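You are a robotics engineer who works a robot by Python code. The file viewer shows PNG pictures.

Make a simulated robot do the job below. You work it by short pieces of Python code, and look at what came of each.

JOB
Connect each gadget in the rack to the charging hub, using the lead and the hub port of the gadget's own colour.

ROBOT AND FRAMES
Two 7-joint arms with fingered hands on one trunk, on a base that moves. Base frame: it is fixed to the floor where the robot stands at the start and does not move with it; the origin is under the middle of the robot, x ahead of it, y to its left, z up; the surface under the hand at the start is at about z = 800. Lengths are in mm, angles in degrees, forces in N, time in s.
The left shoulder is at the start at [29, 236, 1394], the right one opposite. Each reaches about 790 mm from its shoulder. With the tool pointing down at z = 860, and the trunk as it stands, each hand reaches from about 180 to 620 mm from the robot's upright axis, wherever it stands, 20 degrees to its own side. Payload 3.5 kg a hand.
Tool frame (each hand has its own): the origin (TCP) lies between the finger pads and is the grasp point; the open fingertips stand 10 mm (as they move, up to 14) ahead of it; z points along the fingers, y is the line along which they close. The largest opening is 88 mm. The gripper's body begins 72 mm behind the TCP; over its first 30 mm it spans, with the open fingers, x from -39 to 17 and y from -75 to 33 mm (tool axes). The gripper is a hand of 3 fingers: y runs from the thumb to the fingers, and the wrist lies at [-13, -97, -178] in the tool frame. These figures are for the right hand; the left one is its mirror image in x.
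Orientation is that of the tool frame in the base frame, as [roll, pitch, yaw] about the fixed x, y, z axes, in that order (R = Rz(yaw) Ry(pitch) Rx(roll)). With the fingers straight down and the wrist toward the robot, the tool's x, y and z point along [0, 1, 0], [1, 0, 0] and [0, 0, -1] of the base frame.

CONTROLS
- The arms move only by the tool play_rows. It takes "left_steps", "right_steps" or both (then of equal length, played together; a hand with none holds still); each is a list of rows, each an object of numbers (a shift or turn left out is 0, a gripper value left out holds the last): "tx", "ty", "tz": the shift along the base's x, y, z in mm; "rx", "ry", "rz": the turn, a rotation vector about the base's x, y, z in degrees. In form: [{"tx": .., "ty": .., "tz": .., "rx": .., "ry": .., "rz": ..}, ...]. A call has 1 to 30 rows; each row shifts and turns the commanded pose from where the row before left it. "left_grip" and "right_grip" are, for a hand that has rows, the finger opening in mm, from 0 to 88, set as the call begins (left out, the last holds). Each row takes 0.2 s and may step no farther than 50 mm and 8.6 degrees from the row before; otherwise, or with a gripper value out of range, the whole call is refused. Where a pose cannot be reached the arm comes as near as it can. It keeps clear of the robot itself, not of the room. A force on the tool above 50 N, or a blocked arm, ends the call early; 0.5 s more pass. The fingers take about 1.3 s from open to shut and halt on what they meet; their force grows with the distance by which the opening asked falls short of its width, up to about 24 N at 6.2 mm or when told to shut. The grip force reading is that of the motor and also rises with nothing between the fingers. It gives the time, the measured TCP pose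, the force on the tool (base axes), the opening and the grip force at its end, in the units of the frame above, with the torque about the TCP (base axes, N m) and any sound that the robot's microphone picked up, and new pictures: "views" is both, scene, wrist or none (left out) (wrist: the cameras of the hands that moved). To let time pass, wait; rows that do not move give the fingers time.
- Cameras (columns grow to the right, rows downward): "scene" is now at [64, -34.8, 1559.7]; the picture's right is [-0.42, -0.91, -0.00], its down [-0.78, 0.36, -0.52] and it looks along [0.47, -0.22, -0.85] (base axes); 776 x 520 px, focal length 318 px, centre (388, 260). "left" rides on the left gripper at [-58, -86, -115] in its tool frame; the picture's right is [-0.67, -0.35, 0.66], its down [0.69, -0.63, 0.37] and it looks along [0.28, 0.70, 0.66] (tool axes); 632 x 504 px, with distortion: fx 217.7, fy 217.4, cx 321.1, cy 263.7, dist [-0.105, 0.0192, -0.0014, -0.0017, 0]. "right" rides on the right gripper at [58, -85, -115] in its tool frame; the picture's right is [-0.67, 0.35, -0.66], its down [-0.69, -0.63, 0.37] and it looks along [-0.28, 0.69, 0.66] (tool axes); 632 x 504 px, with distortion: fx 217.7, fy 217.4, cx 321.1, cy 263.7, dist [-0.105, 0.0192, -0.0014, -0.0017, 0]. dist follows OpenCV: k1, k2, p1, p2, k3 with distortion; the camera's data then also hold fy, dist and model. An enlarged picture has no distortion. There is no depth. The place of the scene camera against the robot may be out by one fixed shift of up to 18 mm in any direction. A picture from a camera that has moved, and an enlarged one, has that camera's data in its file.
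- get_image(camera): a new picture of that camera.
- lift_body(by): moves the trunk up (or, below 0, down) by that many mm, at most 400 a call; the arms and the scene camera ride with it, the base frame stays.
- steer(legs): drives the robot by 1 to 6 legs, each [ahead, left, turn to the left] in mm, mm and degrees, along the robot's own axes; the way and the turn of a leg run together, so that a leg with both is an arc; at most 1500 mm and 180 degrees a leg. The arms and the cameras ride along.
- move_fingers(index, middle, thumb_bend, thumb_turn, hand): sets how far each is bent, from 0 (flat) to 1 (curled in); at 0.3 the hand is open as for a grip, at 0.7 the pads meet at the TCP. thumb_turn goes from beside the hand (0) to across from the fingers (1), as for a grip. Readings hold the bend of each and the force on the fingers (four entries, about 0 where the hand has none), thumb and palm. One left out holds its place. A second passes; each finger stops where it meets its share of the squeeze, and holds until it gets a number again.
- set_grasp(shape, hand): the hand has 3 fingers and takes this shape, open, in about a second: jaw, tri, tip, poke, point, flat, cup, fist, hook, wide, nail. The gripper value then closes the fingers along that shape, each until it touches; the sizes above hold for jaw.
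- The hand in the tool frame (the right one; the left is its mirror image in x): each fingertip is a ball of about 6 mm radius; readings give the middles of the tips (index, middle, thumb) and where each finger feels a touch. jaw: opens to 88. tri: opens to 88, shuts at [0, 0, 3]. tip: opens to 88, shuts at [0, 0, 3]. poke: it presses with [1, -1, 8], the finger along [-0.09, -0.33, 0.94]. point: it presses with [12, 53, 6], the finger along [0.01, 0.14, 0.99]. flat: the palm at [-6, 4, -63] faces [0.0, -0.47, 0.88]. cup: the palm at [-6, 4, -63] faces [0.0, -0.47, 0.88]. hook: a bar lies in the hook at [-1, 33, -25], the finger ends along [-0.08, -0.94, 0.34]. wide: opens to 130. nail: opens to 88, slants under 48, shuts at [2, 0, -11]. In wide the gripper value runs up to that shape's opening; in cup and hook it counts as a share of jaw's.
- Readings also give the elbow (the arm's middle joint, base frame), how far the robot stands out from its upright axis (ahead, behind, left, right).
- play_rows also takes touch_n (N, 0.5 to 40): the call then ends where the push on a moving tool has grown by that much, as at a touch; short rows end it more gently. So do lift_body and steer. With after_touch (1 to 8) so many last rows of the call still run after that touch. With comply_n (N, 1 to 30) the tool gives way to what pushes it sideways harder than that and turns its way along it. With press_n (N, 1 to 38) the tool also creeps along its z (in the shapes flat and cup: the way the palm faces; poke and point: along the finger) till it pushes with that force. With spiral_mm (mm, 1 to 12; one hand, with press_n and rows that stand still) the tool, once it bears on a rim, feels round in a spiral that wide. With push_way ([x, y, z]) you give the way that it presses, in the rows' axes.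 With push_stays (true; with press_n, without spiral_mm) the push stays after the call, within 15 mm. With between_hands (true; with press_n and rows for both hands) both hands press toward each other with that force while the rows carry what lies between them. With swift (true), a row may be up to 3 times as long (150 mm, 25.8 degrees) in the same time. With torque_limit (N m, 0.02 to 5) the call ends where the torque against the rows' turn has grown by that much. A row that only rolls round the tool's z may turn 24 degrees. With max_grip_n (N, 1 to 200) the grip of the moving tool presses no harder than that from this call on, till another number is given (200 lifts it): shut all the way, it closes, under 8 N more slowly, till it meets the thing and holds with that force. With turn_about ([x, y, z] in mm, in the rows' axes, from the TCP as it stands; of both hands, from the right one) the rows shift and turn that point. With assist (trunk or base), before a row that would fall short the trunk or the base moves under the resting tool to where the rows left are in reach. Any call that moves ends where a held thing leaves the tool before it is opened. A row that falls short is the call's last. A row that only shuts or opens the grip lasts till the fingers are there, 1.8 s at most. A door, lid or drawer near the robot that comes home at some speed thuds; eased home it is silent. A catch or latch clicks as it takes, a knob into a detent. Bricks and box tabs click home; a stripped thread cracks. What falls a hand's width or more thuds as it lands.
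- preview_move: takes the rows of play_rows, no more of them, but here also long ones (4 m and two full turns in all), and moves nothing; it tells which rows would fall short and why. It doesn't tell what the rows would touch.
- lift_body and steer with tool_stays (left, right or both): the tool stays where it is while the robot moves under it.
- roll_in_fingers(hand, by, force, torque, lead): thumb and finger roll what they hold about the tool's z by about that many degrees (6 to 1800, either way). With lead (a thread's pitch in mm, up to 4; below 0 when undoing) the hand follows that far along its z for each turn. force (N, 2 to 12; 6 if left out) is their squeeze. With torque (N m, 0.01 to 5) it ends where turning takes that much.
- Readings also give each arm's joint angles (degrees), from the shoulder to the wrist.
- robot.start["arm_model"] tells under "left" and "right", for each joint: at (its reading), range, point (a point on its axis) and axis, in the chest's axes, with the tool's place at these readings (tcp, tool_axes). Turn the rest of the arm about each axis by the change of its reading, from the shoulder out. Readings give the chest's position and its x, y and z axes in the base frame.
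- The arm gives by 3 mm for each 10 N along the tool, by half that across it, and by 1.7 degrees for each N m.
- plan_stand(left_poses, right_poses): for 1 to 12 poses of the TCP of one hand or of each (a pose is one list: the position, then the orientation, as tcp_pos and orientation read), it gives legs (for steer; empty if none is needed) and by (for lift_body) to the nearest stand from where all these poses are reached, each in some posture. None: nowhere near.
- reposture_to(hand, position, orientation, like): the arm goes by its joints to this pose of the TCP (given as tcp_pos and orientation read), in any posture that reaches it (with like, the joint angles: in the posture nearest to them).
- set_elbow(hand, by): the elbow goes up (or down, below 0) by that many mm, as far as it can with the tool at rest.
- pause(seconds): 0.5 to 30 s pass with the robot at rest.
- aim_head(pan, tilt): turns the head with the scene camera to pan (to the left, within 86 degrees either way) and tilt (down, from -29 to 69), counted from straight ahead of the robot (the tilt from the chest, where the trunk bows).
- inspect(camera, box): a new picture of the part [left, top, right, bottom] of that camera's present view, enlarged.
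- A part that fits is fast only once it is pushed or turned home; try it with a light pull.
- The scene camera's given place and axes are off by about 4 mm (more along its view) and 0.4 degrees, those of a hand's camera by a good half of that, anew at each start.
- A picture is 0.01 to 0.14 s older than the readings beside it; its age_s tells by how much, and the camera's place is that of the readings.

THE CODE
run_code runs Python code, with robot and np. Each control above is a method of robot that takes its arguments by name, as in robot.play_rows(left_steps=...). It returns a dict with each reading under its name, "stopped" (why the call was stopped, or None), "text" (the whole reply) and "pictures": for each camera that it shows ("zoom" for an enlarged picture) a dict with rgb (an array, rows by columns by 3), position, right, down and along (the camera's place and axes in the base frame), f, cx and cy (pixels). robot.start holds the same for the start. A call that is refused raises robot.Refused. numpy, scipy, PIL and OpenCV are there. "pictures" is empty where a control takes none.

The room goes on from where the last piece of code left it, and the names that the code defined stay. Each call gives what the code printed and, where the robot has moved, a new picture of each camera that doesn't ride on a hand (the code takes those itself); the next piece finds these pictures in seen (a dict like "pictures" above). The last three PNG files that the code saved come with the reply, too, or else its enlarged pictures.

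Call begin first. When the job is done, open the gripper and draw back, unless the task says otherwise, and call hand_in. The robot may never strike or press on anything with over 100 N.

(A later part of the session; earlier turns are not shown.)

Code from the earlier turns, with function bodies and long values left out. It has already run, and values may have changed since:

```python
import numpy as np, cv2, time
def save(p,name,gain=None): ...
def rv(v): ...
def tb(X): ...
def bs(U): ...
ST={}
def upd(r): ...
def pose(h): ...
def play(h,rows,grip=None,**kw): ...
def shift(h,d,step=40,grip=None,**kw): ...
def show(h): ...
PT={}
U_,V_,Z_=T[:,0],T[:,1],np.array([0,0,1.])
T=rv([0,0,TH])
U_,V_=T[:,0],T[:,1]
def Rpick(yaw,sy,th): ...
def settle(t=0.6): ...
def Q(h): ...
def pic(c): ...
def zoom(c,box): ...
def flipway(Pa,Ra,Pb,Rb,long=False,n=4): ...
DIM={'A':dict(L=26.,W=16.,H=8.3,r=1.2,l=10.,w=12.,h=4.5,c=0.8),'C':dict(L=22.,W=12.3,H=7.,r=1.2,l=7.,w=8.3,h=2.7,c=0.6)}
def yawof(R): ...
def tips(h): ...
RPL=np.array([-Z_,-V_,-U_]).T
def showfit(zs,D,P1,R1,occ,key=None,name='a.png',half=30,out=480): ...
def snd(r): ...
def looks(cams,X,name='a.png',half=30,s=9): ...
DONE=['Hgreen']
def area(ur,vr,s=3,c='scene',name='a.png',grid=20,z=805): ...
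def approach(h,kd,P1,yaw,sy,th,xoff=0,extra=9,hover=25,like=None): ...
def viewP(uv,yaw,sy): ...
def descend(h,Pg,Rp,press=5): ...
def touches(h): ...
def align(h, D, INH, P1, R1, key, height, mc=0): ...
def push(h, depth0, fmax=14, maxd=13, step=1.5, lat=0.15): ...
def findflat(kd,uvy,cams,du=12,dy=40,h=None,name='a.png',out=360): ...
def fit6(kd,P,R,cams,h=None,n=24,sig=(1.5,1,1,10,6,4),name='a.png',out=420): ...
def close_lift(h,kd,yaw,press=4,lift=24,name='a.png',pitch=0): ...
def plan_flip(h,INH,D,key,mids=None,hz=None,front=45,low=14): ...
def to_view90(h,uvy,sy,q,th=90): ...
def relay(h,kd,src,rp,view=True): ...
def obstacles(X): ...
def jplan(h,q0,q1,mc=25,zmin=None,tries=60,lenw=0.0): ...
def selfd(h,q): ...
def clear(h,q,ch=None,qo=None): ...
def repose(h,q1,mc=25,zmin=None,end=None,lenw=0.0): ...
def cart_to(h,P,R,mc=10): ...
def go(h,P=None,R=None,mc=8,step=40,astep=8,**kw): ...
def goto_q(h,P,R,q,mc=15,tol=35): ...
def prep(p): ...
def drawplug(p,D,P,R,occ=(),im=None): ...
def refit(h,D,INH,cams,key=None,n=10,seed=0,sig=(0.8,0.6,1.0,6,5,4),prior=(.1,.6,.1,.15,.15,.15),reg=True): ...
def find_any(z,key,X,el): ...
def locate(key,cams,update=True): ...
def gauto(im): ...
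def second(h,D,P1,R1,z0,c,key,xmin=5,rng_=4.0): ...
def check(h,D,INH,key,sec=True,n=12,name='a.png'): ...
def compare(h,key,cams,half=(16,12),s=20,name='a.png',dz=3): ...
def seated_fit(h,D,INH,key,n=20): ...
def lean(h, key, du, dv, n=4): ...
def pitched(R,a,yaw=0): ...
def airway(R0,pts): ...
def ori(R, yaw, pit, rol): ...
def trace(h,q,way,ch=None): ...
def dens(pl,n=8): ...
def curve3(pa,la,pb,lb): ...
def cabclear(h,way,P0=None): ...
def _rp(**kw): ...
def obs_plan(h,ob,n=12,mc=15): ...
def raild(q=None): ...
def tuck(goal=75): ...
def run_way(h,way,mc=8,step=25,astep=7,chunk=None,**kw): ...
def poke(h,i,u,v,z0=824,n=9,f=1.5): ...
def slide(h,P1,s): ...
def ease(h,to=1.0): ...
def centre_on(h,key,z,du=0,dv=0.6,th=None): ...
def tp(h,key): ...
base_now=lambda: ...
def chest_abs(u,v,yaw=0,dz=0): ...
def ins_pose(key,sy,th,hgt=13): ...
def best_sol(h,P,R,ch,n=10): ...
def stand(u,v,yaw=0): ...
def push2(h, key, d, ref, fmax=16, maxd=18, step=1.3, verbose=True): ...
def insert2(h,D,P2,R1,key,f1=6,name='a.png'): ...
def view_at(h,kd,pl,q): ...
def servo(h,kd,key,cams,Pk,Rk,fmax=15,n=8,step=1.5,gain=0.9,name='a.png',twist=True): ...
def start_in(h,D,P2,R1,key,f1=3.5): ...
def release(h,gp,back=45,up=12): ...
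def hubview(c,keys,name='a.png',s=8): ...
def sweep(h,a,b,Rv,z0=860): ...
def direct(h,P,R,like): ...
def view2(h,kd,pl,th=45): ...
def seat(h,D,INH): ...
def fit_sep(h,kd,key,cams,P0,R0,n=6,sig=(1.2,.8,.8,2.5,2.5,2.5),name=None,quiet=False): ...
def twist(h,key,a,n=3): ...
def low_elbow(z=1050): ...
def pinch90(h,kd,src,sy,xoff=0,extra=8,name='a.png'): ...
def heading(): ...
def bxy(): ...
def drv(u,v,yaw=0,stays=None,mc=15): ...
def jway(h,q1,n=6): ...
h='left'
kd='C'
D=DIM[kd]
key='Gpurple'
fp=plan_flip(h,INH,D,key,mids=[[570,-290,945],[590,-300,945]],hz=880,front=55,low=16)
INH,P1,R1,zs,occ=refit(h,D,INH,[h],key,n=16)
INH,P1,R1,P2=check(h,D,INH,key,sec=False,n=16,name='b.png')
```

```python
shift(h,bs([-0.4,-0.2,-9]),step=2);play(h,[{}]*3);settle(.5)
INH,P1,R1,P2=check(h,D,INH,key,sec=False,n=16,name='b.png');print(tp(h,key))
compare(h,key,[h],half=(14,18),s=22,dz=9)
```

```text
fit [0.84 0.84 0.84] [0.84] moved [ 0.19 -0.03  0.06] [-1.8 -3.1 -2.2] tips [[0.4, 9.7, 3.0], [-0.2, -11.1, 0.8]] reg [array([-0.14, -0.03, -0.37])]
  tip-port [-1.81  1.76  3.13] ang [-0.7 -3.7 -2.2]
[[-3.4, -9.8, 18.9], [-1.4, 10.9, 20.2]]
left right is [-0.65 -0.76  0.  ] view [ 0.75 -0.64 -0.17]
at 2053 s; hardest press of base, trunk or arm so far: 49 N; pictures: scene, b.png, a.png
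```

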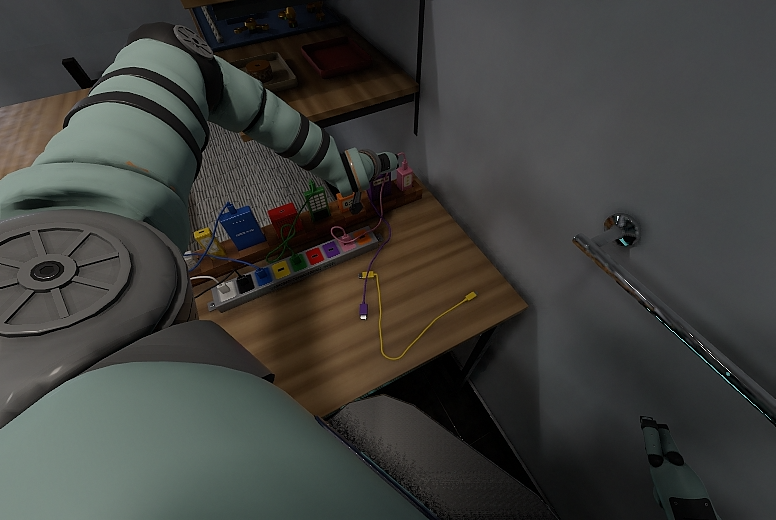

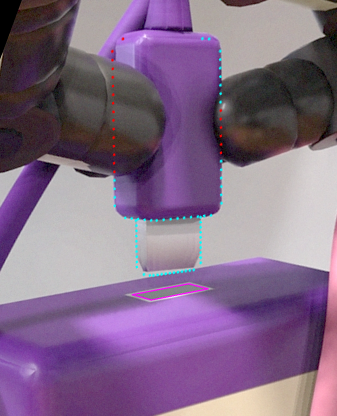

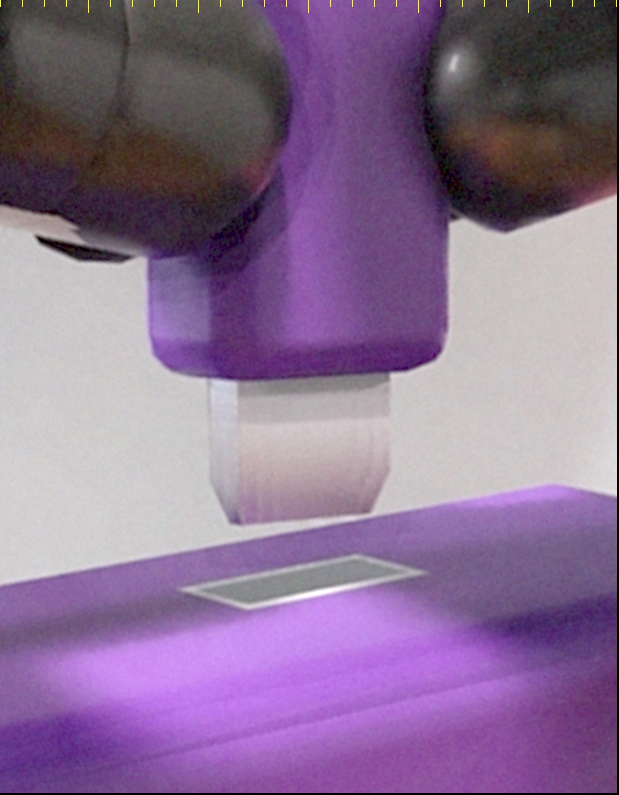

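```python
def adjust(h,key,du=0,dv=0,tw=0,zp=3,sh=(0,0,0),n=4):
    w=(V_*du-U_*dv+Z_*tw)/n;piv=PT[key]+[0,0,zp]-pose(h)[0];s=bs(sh)/n
    r=play(h,[dict(rx=w[0],ry=w[1],rz=w[2],tx=s[0],ty=s[1],tz=s[2])]*n+[{}]*3,turn_about=[float(x) for x in piv]);print('F',tb(r[h+'_mean force']),snd(r),tp(h,key));return r
adjust(h,key,-4.0,3.4,7,zp=21,sh=(0.3,-0.3,0));settle(.5)
INH,P1,R1,P2=check(h,D,INH,key,sec=False,n=16,name='b.png');show(h)
compare(h,key,[h],half=(14,18),s=22,dz=9)
```

```text
F [-0.05  0.03 -0.22] [] [[-1.3, -10.0, 20.0], [-2.1, 10.9, 20.2]]
fit [0.88 0.88 0.87] [0.88] moved [-0.13  0.11 -0.18] [1.3 1.8 2.4] tips [[0.8, 9.6, 3.0], [-0.5, -11.2, 1.2]] reg [array([0.25, 0.31, 0.24])]
  tip-port [ 0.52 -0.85  3.17] ang [-6.6  2.6  3.1]
left tb [ 770.15 -329.03  928.8 ] z [ 0.86 -0.03 -0.5 ] y [ 0.01 -1.    0.07] F [-0.4, 0.0, 0.5] w 5.9 ff [7.4, 0.0, 0.0, 0.0, 7.3, 0.0] q [  77.   64. -118.   89.   10.  -63.   89.] elb [ 623.  -41. 1248.]
left right is [-0.54 -0.84  0.  ] view [ 0.84 -0.54 -0.08]
at 2055 s; hardest press of base, trunk or arm so far: 49 N; pictures: scene, b.png, a.png
```

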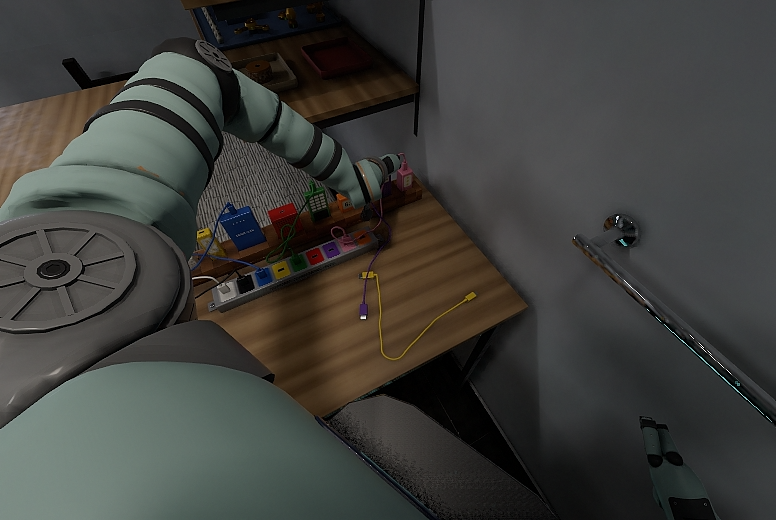

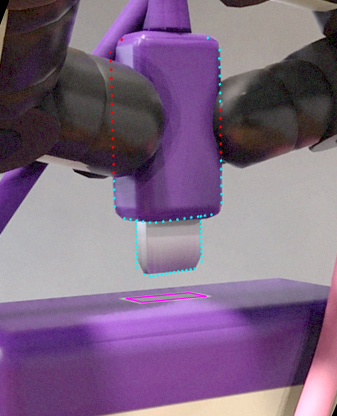

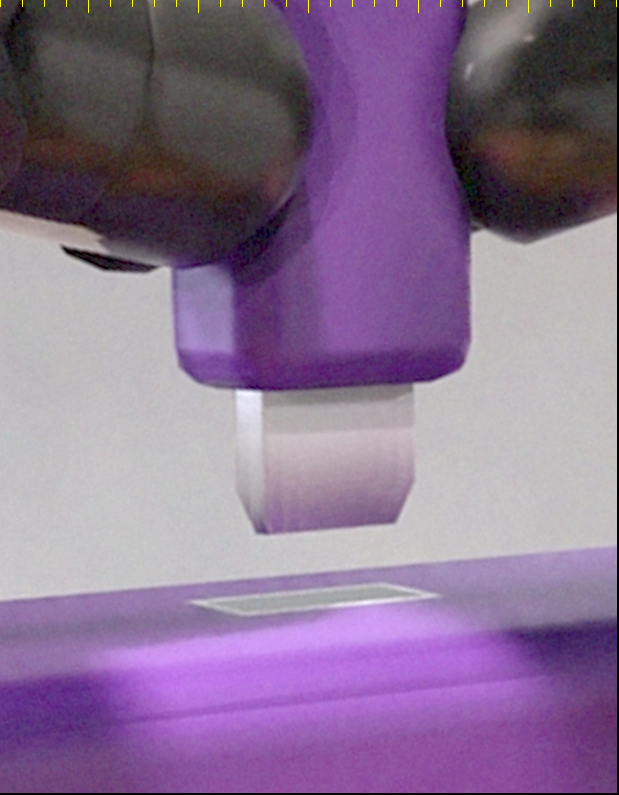

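```python
shift(h,bs([0.2,0.6,0]),step=1);play(h,[{}]*2)
d,sn=push(h,3.2,fmax=2.0,step=1.0,maxd=4,lat=0.15)
compare(h,key,[h],half=(14,18),s=22,dz=9);print(tp(h,key))
```

```text
2.2:[0.3, -0.1, -0.0] 1.2:[-0.5, -0.1, 0.2] 0.2:[0.3, 0.3, 0.7] -0.8:[-0.2, -0.6, 1.2] -1.8:[-0.0, -0.2, 1.9] -2.8:[-0.3, -0.2, 2.5] [] w 6.2 14.1
left right is [-0.54 -0.84  0.  ] view [ 0.84 -0.54 -0.05]
[[-1.2, -9.7, 15.6], [-1.6, 10.9, 16.5]]
at 2062 s; hardest press of base, trunk or arm so far: 49 N; pictures: scene, a.png
```

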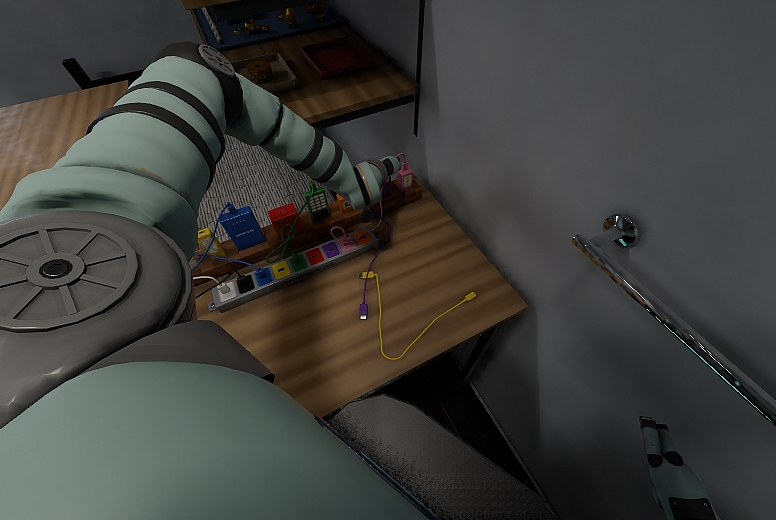

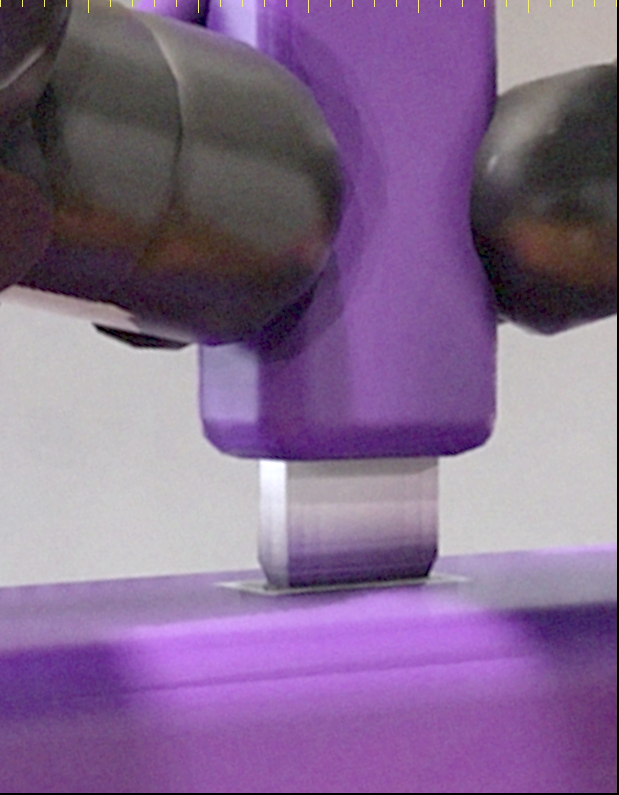

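```python
Pk=PT[key]+[0,0,D['L']/2+D['l']-1.0]
Pk,Rk,sn=servo(h,kd,key,[h],Pk,RPL,fmax=7,n=3,twist=False,name='b.png');print(sn)
compare(h,key,[h],half=(14,18),s=22,dz=11)
```

```text
in port: scores [0.95] seen [-0.6] lean u -0.6 v 1.0 twist -1.5 depth -0.6
    F [-0.7 -1.1  5.1] tips [[-2.4, -11.0, 14.0], [-3.9, 8.7, 15.1]] []
in port: scores [0.94] seen [0.5] lean u 1.1 v -1.4 twist -6.5 depth -1.5
    F [-0.8 -0.6  6. ] tips [[-3.3, -9.0, 12.5], [-3.8, 10.6, 14.0]] []
in port: scores [0.99] seen [1.6] lean u -1.4 v -0.9 twist -4.8 depth -2.8
    F [-0.8 -1.2  6.7] tips [[-1.6, -9.4, 12.9], [-2.0, 10.3, 14.1]] []
in port: scores [0.99] seen [0.1] lean u -0.2 v -0.0 twist -4.4 depth -3.8
False
left right is [-0.55 -0.84  0.  ] view [ 0.84 -0.55 -0.02]
at 2065 s; hardest press of base, trunk or arm so far: 49 N; pictures: scene, b.png, a.png
```

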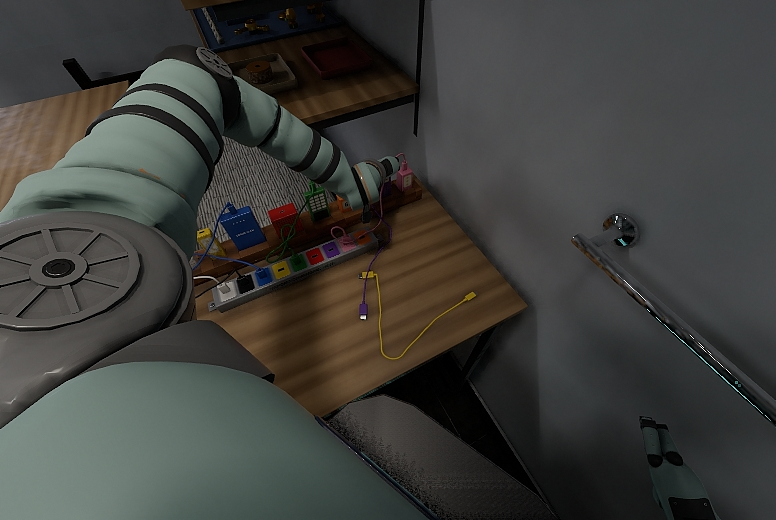

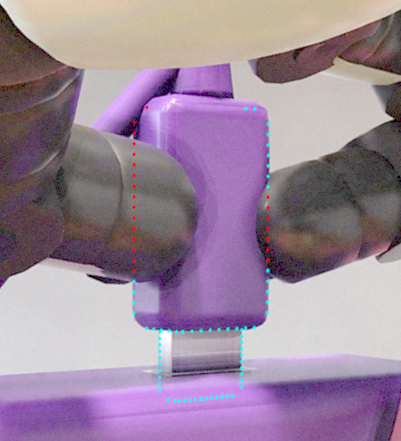

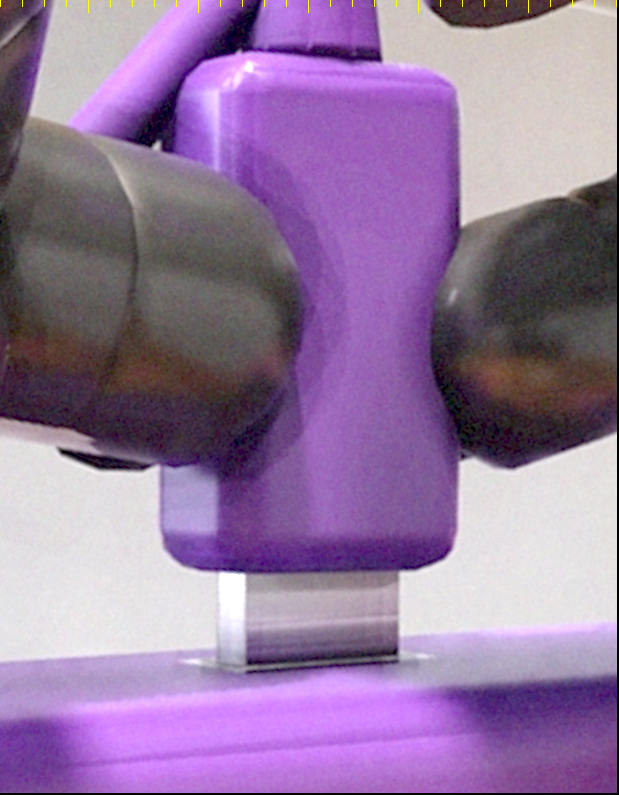

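```python
Pk,Rk,sn=servo(h,kd,key,[h],Pk,Rk,fmax=11,n=5,twist=False,name='b.png');print(sn)
compare(h,key,[h],half=(14,18),s=22,dz=11)
```

```text
in port: scores [0.98] seen [0.2] lean u 0.1 v -0.3 twist -4.2 depth -3.8
    F [-0.5 -0.6  8.1] tips [[-2.4, -8.2, 12.5], [-2.8, 11.5, 13.7]] []
in port: scores [0.99] seen [1.1] lean u -1.6 v -0.3 twist -2.4 depth -4.5
    F [-0.5 -0.2  8.6] tips [[-2.8, -9.7, 11.8], [-3.3, 10.1, 12.9]] []
in port: scores [0.98] seen [2.1] lean u -1.6 v -1.5 twist -2.4 depth -3.3
    F [-1.1  0.7 11.1] tips [[-1.5, -9.4, 11.5], [-1.4, 10.3, 13.2]] []
in port: scores [0.98] seen [1.3] lean u -1.0 v -0.9 twist -3.3 depth -4.6
False
left right is [-0.55 -0.83  0.  ] view [ 0.83 -0.55 -0.03]
at 2068 s; hardest press of base, trunk or arm so far: 49 N; pictures: scene, b.png, a.png
```

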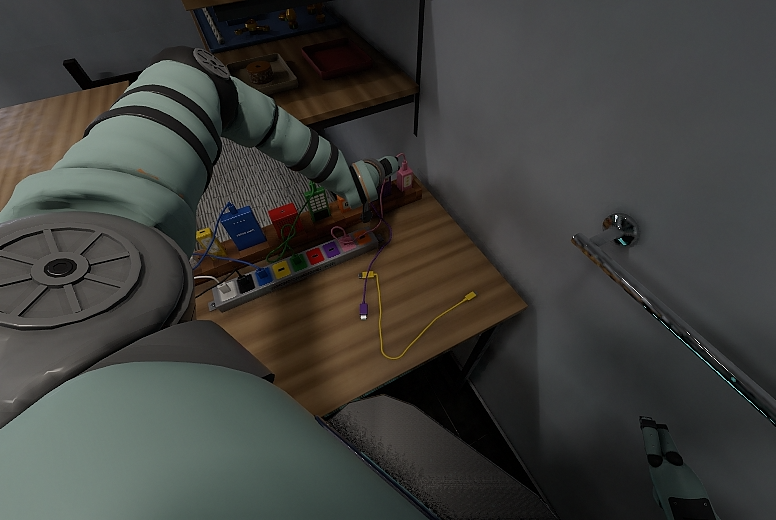

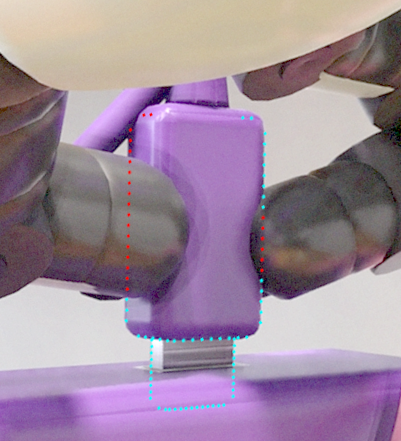

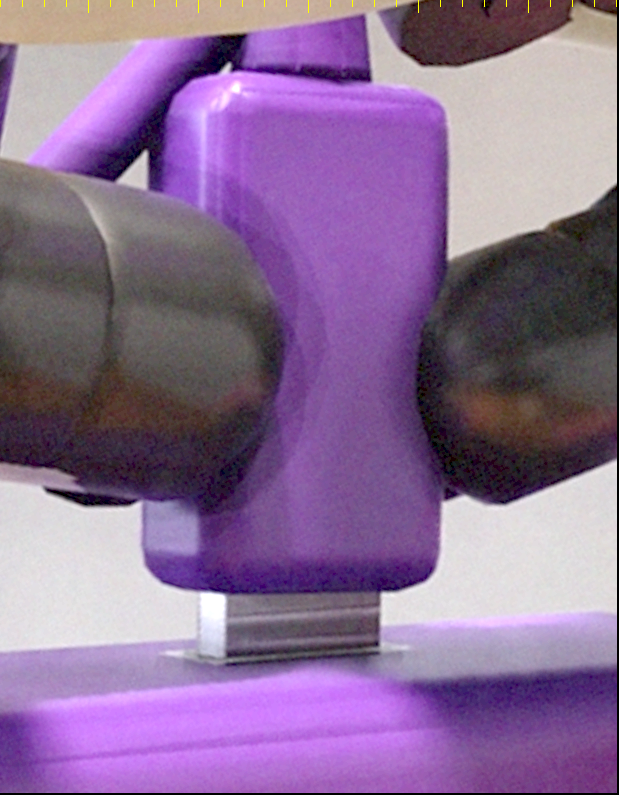

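```python
play(h,[{}]*2,max_grip_n=19)
r=adjust(h,key,-1.0,2.0,0,zp=0,sh=(0,0,-0.8))
if not snd(r): d,sn=push(h,0,fmax=13.5,step=0.8,maxd=3,lat=0.15)
compare(h,key,[h],half=(14,18),s=22,dz=11)
```

```text
F [-1.06 -0.52  7.68] ['heard: snap'] [[-3.0, -8.1, 9.7], [-2.9, 11.7, 10.5]]
left right is [-0.55 -0.84  0.  ] view [ 0.84 -0.55  0.02]
at 2070 s; hardest press of base, trunk or arm so far: 49 N; pictures: scene, a.png
```

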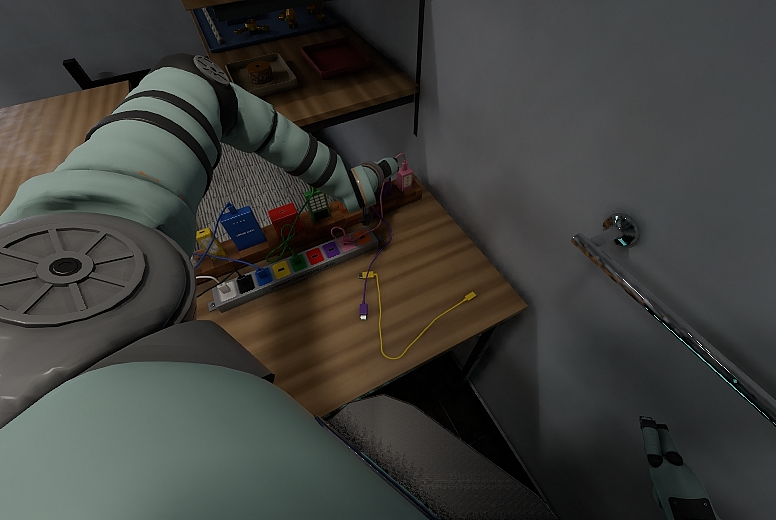

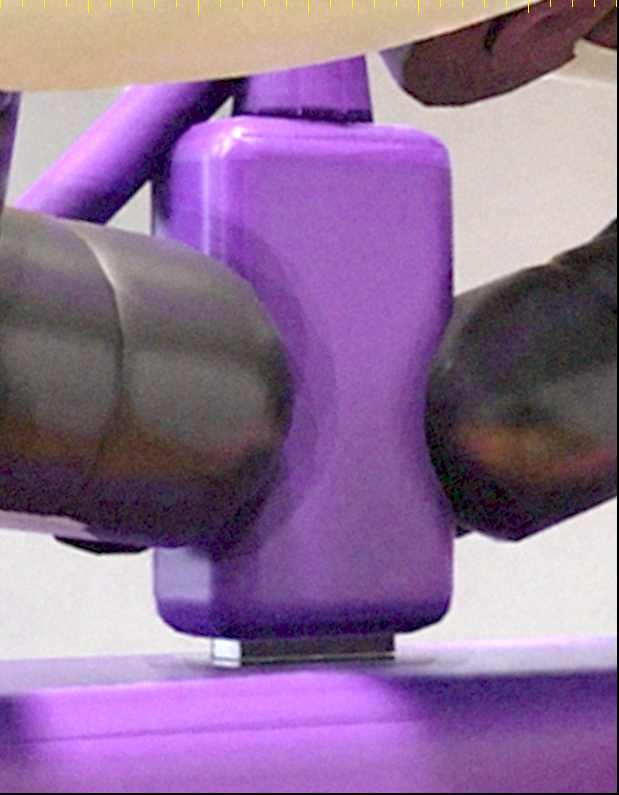

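```python
d,sn=push(h,0,fmax=10.5,step=0.8,maxd=3,lat=0.15)
compare(h,key,[h],half=(14,18),s=22,dz=11);touches(h)
```

```text
-0.8:[-1.2, -0.9, 8.6] -1.6:[-1.1, 0.2, 8.0] -2.4:[-0.7, 0.8, 10.4] -3.2:[-1.0, -0.7, 11.7] [] w 6.0 18.2
left right is [-0.55 -0.83  0.  ] view [ 0.83 -0.55  0.03]
at 2074 s; hardest press of base, trunk or arm so far: 49 N; pictures: scene, a.png
```

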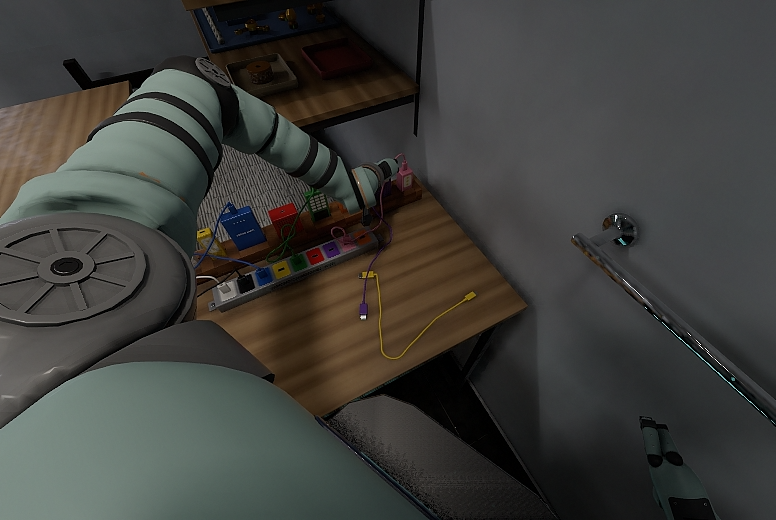

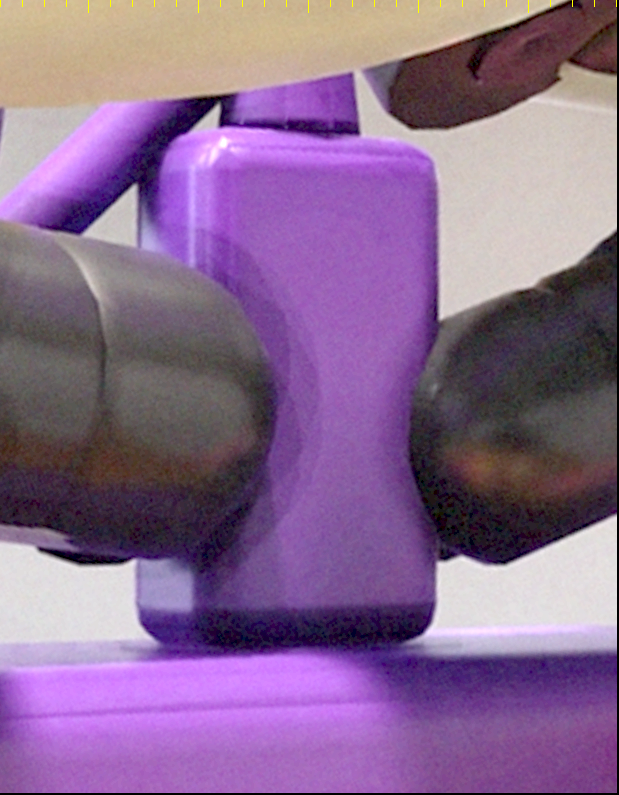

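```python
ease(h,4.5);play(h,[{}]*3,grip=18,max_grip_n=200);print(tb(ST[h+'_mean force']));DONE.append(key)
Ph,Rh=pose(h);shift(h,[0,0,4],step=2);r=shift(h,-Rh[:,2]*45+[0,0,16],step=8,touch_n=3);settle(.5);print(snd(r))
hubview(h,[key,'Gpink'],s=11)
r=shift(h,bs([-40,0,40]),step=10,touch_n=2);settle(.5);save(pic(h),'b.png')
```

```text
eased 4.68
[-0.24  0.26  1.89]
[]
at 2086 s; hardest press of base, trunk or arm so far: 49 N; pictures: scene, a.png, b.png
```

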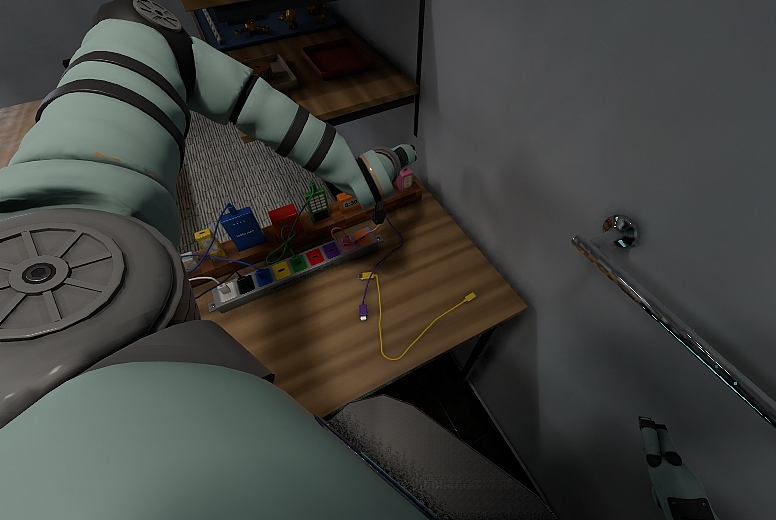

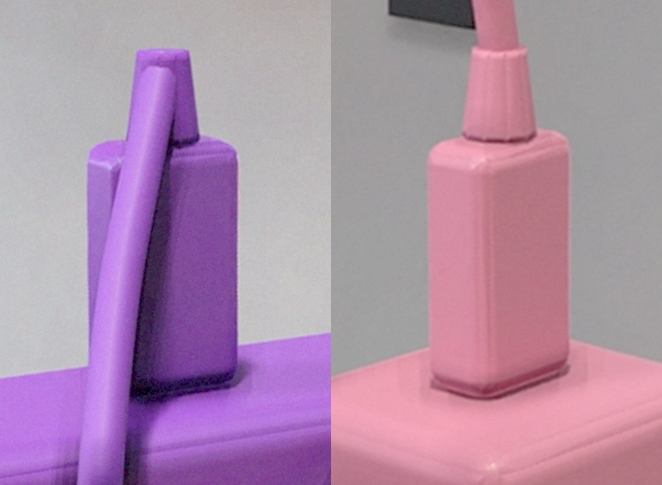

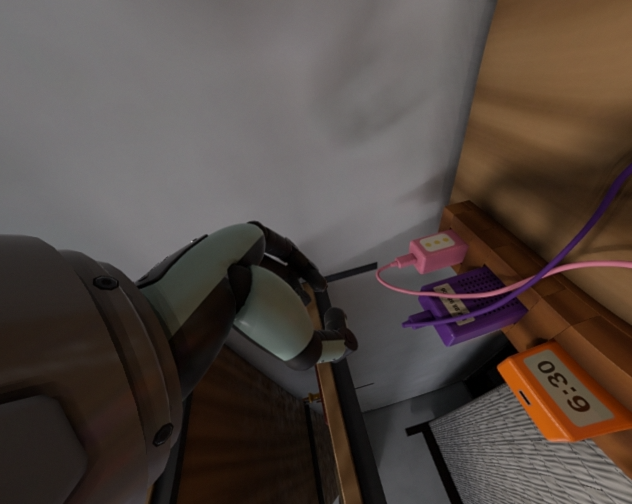

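```python
r=shift(h,bs([-90,-10,50]),step=20);settle(.5);show(h)
area((360,740),(-420,-60),2.6,'scene','a.png');save(pic(h),'b.png')
```

```text
left tb [ 602.69 -336.25 1046.5 ] z [ 0.83 -0.07 -0.55] y [ 0.02 -0.99  0.16] F [0.4, 0.2, 0.8] w 18.9 ff [0.0, 0.0, 0.1, 0.0, 0.0, 0.1] q [  89.   68. -108.  126.   40. -100.   91.] elb [ 620.  -45. 1294.]
at 2088 s; hardest press of base, trunk or arm so far: 49 N; pictures: scene, a.png, b.png
```

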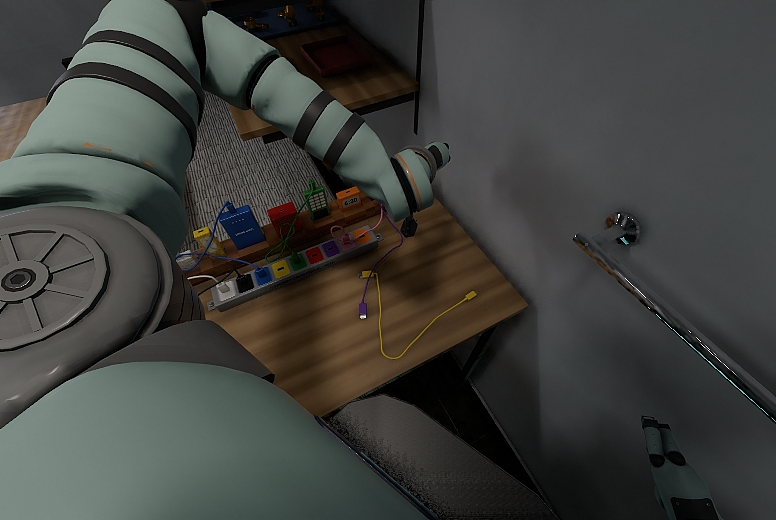

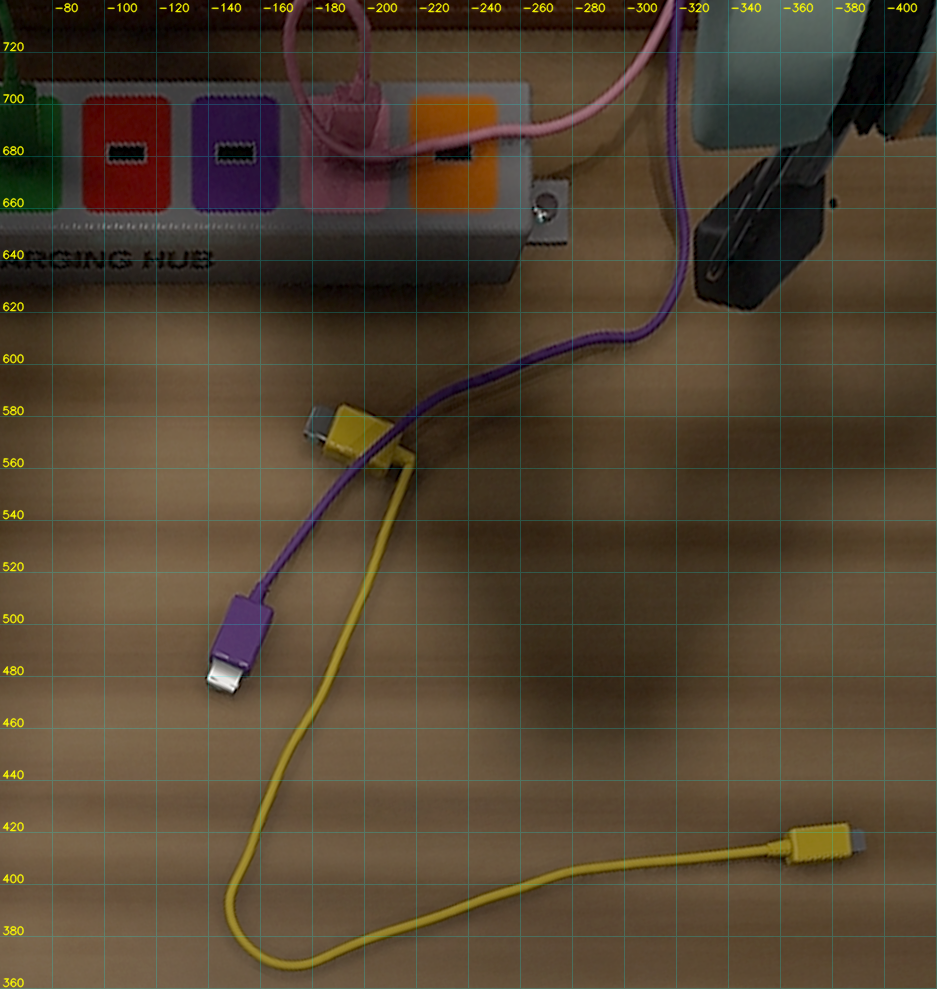

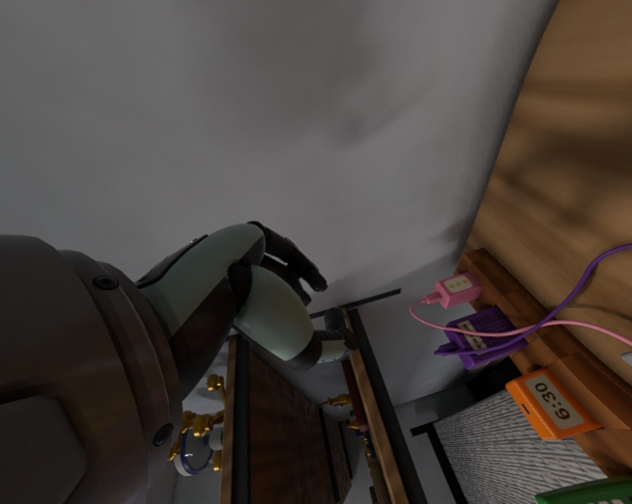

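```python
kd='A';D=DIM[kd];key='Hpurple';pl=(492,-152,160);TH=56
upd(robot.set_grasp(shape='tip',hand=h));play(h,[{}]*5,grip=25)
Pv=viewP(pl[:2],pl[2],1);Rv=Rpick(pl[2],1,TH);Ph,Rh=pose(h)
way=flipway(Ph,Rh,Pv+bs([-35,-10,90]),Rv,False,6)+[(Pv+bs([-15,0,8]),Rv)]
trace(h,Q(h),way);print(cabclear(h,way))
```

```text
[ 583. -312. 1027.] True (68, 'cam-forearm') 14 [  90.   75. -108.  130.   40.  -81.   85.]
[ 562. -287. 1007.] True (70, 'cam-forearm') 13 [  90.   82. -109.  131.   41.  -60.   76.]
[ 542. -263.  987.] True (169, 'elbow-shelf2') 13 [  91.   87. -112.  129.   48.  -39.   63.]
[ 522. -239.  968.] True (177, 'elbow-shelf2') 17 [  97.   88. -125.  125.   70.  -17.   35.]
[ 501. -214.  948.] True (168, 'wrist-plugGgreen') 19 [  79.   89. -110.  118.  135.  -22.  -28.]
[ 481. -190.  928.] True (120, 'wrist-plugGgreen') 3 [ 59.  87. -93. 110. 161. -39. -43.]
[ 501. -180.  846.] True (60, 'flange-plugHpink') 3 [ 42.  77. -82.  96. 161. -43. -51.]
[(201, 'pink', 'thumb'), (187, 'pink', 'thumb'), (173, 'pink', 'thumb'), (158, 'pink', 'thumb'), (134, 'pink', 'flange'), (100, 'pink', 'wrist7'), (21, 'pink', 'wrist7')]
at 2091 s; hardest press of base, trunk or arm so far: 49 N; pictures: scene
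```

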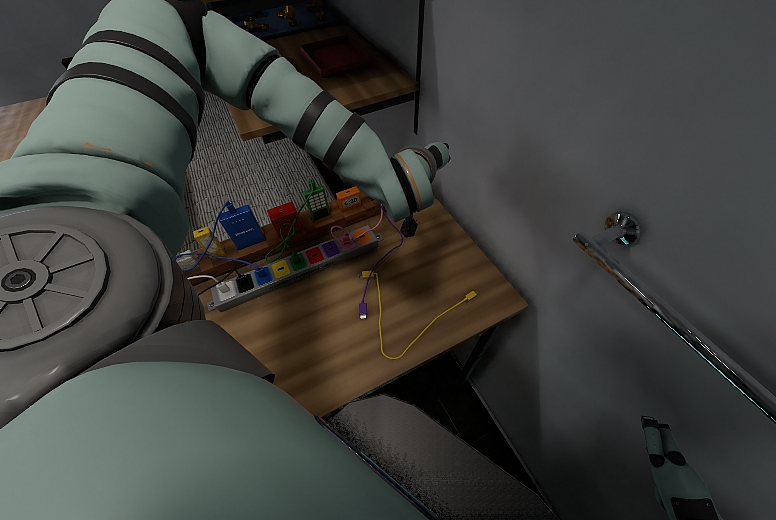

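```python
r=upd(robot.set_elbow(hand='left',by=45));print(r['stopped']);show(h)
Ph,Rh=pose(h);way=flipway(Ph,Rh,Pv+bs([-35,20,70]),Rv,False,6)+[(Pv+bs([-15,0,8]),Rv)]
trace(h,Q(h),way)
```

```text
None
left tb [ 602.74 -336.45 1046.7 ] z [ 0.83 -0.08 -0.55] y [ 0.01 -0.99  0.16] F [-0.4, -0.3, 0.2] w 24.1 ff [0.1, 0.0, 0.1, 0.0, 0.2, 0.0] q [ 104.   63. -126.  126.   41.  -97.  102.] elb [ 599.  -72. 1341.]
[ 582. -307. 1024.] True (72, 'cam-forearm') 14 [ 105.   71. -127.  130.   37.  -78.   96.]
[ 562. -278. 1000.] True (73, 'cam-forearm') 12 [ 106.   79. -130.  132.   33.  -56.   88.]
[ 542. -248.  977.] True (171, 'elbow-shelf2') 12 [ 106.   85. -134.  131.   32.  -33.   78.]
[ 522. -219.  954.] True (174, 'thumb-plugHpink') 4 [ 108.   85. -143.  126.   34.  -10.   66.]
[ 501. -189.  931.] False (1000000000, '') 0 [ 105.   85. -144.  123.  -24.    3.  119.]
at 2092 s; hardest press of base, trunk or arm so far: 49 N; pictures: scene
```

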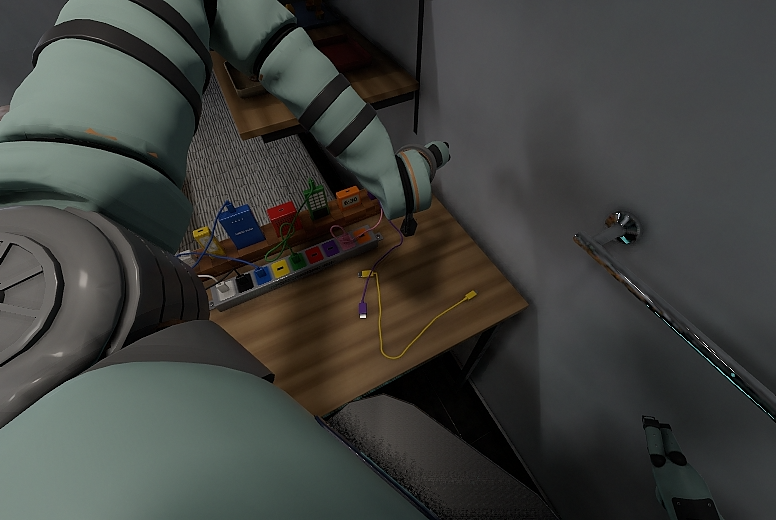

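```python
for a,b_ in [([560,-230,960],[480,-120,890]),([560,-200,950],[470,-110,885]),([560,-260,945],[480,-130,880])]:
    way=[(bs(a),Rh)]+flipway(bs(a),Rh,bs(b_),Rv,False,6)+[(Pv+bs([-15,0,8]),Rv),(bs([492,-152,805]),Rv)]
    trace(h,Q(h),way);print([c[0] for c in cabclear(h,way)])
```

```text
[ 560. -230.  960.] True (89, 'wrist-trunk') 8 [  82.   61. -128.  136.   38. -128.  125.]
[ 547. -212.  948.] True (95, 'wrist-trunk') 3 [  92.   67. -138.  141.   24. -101.  119.]
[ 533. -193.  937.] False (1000000000, '') 0 [  97.   70. -144.  141.   17.  -86.  118.]
[143, 144, 143, 139, 131, 104, 64, 21, -9]
[ 560. -200.  950.] True (81, 'wrist-trunk') 5 [  78.   63. -130.  139.   34. -132.  127.]
[ 545. -185.  939.] False (89, 'wrist-trunk') 0 [  91.   65. -144.  141.   21. -105.  126.]
[136, 137, 142, 143, 131, 104, 65, 21, -9]
[ 560. -260.  945.] True (102, 'wrist-trunk') 14 [  83.   56. -126.  130.   39. -123.  123.]
[ 547. -238.  934.] True (105, 'wrist-trunk') 9 [  91.   63. -135.  135.   27.  -98.  119.]
[ 533. -217.  923.] True (124, 'wrist-trunk') 5 [  97.   71. -142.  137.   13.  -71.  114.]
[ 520. -195.  912.] True (137, 'cam-trunk') 3 [  98.   80. -144.  134.    1.  -43.  108.]
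[ 507. -173.  902.] True (137, 'thumb-table') 3 [  94.   86. -141.  129.  -12.  -16.  107.]
[ 493. -152.  891.] True (124, 'thumb-table') 13 [  76.   90. -122.  121.  -22.   10.  104.]
[ 480. -130.  880.] True (98, 'wrist7-plugHgreen') 28 [  62.   88. -110.  111.  -19.   34.   92.]
[ 501. -180.  846.] True (60, 'flange-plugHpink') 38 [  61.   77. -108.   96.  -17.   38.   91.]
[ 492. -152.  805.] True (31, 'thumb-table') 41 [  52.   74. -105.   94.  -15.   37.   84.]
[138, 138, 136, 132, 120, 98, 55, 21, -9]
at 2092 s; hardest press of base, trunk or arm so far: 49 N; pictures: none, as the robot has not moved
```

```python
TH=59;Rv=Rpick(pl[2],1,TH)
r=upd(robot.set_elbow(hand='left',by=-15));Ph,Rh=pose(h)
a,b_=[565,-270,945],[480,-130,880]
way=[(bs(a),Rh)]+flipway(bs(a),Rh,bs(b_),Rv,False,6)+[(Pv+bs([-15,0,8]),Rv)]
run_way(h,way,step=22,astep=6,chunk=4);settle(.5);show(h)
P1,R1=findflat(kd,pl,[h],du=7,dy=14,h=h,name='b.png');P6,R6=fit6(kd,P1,R1,[h],h=h,n=8,sig=(1.5,1,1,10,4,4),name='a.png')
```

```text
left tb [ 502.99 -178.72  848.  ] z [-0.48  0.17 -0.86] y [-0.34 -0.94  0.  ] F [-0.5, -0.7, -0.7] w 24.1 ff [0.0, 0.1, 0.1, 0.1, 0.0, 0.0] q [  72.   75. -125.   98.    2.   34.   75.] elb [ 635.   16. 1247.]
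found A [ 493.3  -150.77] 156.8 [0.98 0.97 0.97]
fit6 [ 493.33 -150.79  805.59] [ -3.8  -1.1 157.2] [0.97 0.97 0.97]
at 2103 s; hardest press of base, trunk or arm so far: 49 N; pictures: scene, b.png, a.png
```

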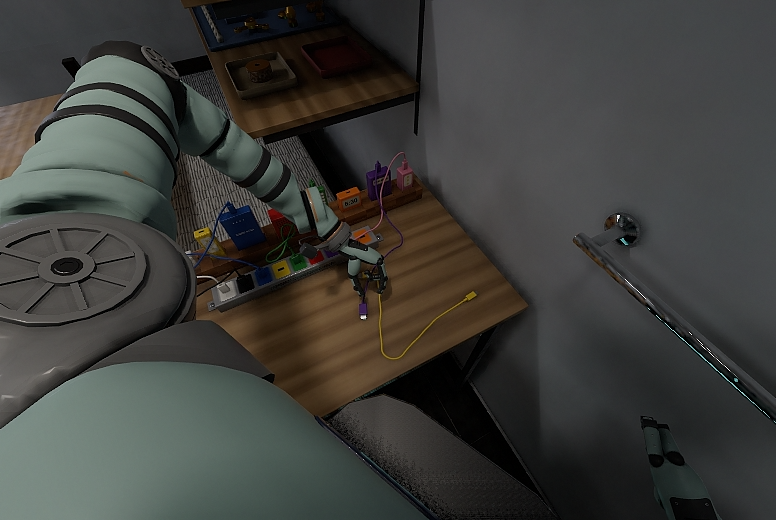

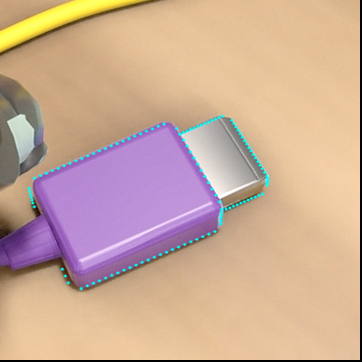

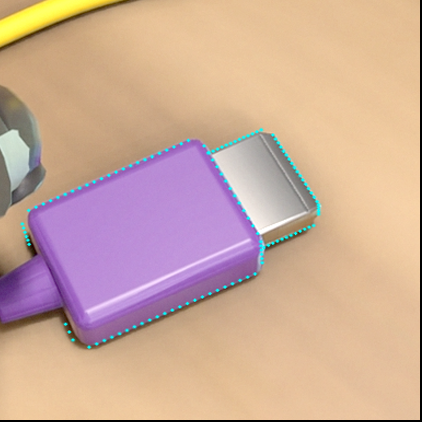

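```python
Pg,Rp=approach(h,kd,P1,yawof(R1),1,TH,xoff=-1.5,extra=9);descend(h,Pg,Rp,press=6);touches(h)
assert (tips(h)@T)[[0,2],2].max()<810.3
INH=close_lift(h,kd,yawof(R1),press=7);show(h);print('in-hand angle',np.degrees(np.arccos(INH[1][2,0])))
```

```text
STOP stopped in row 8 (left hand): the force on the tool changed by as much as was asked; the commanded pose now lies on the row's line, as far along as the tool got
tips [ 487.95 -170.21  807.93  502.49 -135.64  808.47] F [ 0.65 -0.3   5.05] [1.4, 0.0, 0.0, 0.1, 3.7, 0.1]
closed [ 489.08 -163.99  807.65  499.94 -142.32  808.02] 9.7 [12.8, 0.0, 0.0, 0.1, 16.0, 0.0]
fit [0.96 0.96 0.96] [0.96] moved [1.36 0.68 0.05] [-6.9 -0.9  3.8] tips [[-1.9, 11.1, 1.5], [-1.4, -12.3, 1.3]] reg []
 w 8.6 12.0
left tb [ 495.61 -153.17  833.4 ] z [-0.47  0.2  -0.86] y [-0.4  -0.92  0.  ] F [-0.2, -0.6, 0.2] w 8.6 ff [12.0, 0.0, 0.0, 0.0, 12.1, 0.0] q [  69.   75. -124.   98.   -0.   36.   72.] elb [ 634.   25. 1235.]
in-hand angle 59.96274763849948
at 2118 s; hardest press of base, trunk or arm so far: 49 N; pictures: scene, a.png
```

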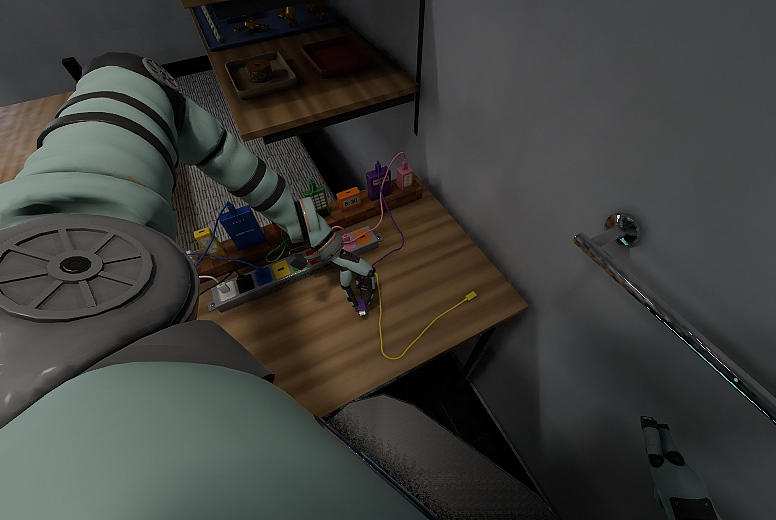

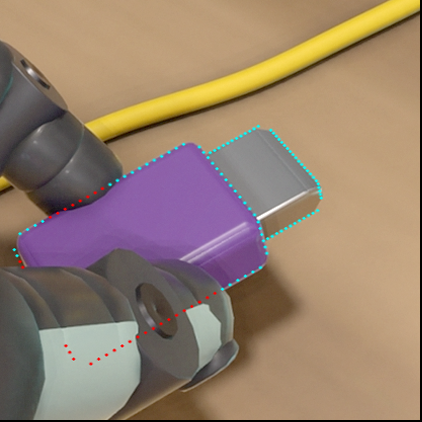

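```python
fp=plan_flip(h,INH,D,key,mids=[[590,-230,915],[580,-260,920],[600,-190,915]],hz=875,front=55,low=14)
if fp: trace(h,Q(h),fp[0][2]);print(cabclear(h,fp[0][2]))
```

```text
6.981193253216418 False (array([  69.,   67., -139.,  116.,    2.,  -97.,  109.]), (29.429026457892263, 'thumb-hub'), 4)
6.0 False (array([  71.,   65., -142.,  116.,    4.,  -98.,  113.]), (29.42913765885544, 'thumb-hub'), 3)
5.0 False (array([  71.,   65., -142.,  116.,    4.,  -98.,  112.]), (29.42913147749249, 'thumb-hub'), 3)
[ 496. -153.  875.] True (81, 'flange-plugHpink') 18 [  78.   79. -129.  104.   -4.   36.   77.]
[ 522. -162.  885.] True (107, 'flange-plugHpink') 10 [  89.   85. -137.  119.   -4.    3.   85.]
[ 548. -172.  895.] True (124, 'knuckle-table') 4 [  94.   83. -143.  129.    1.  -32.   89.]
[ 574. -181.  905.] True (74, 'cam-forearm') 5 [  88.   77. -139.  134.    8.  -69.   95.]
[ 600. -190.  915.] True (71, 'cam-forearm') 10 [  76.   69. -132.  131.   16. -105.  101.]
[ 598. -147.  871.] True (59, 'cam-table') 13 [  67.   67. -134.  127.   10. -110.  107.]
[ 653. -147.  871.] True (48, 'knuckle-plugHpink') 7 [  73.   71. -140.  120.    2.  -96.  107.]
[(24, 'green', 'wrist'), (64, 'green', 'wrist'), (95, 'pink', 'flange'), (96, 'pink', 'thumb'), (84, 'pink', 'thumb'), (75, 'pink', 'knuckle'), (24, 'pink', 'knuckle')]
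at 2118 s; hardest press of base, trunk or arm so far: 49 N; pictures: none, as the robot has not moved
```

```python
run_way(h,fp[0][2][:-1],step=18,astep=6,chunk=4);settle(.6);show(h)
INH,P1,R1,zs,occ=refit(h,D,INH,[h],key,n=16);showfit(zs,D,P1,R1,occ,key,name='a.png',half=35)
save(zoom(h,[230,130,530,440]),'b.png')
```

```text
left tb [ 598.9  -145.73  871.2 ] z [ 0.86 -0.07 -0.5 ] y [-0.13 -0.99 -0.07] F [-0.1, 0.4, -0.4] w 8.1 ff [11.5, 0.0, 0.1, 0.0, 11.5, 0.0] q [  57.   73. -122.  128.    4. -104.   97.] elb [ 633.   38. 1196.]
fit [0.96 0.94 0.91] [0.97] moved [-0.22  0.48 -0.91] [ 4.7 -2.2 -5.7] tips [[-1.8, 11.4, 1.9], [-0.6, -12.3, 2.3]] reg [array([0.29, 0.09, 0.74])]
  tip-port [-53.47   2.19  14.54] ang [ 4.8 -2.3 -5.8]
at 2126 s; hardest press of base, trunk or arm so far: 49 N; pictures: scene, a.png, b.png
```

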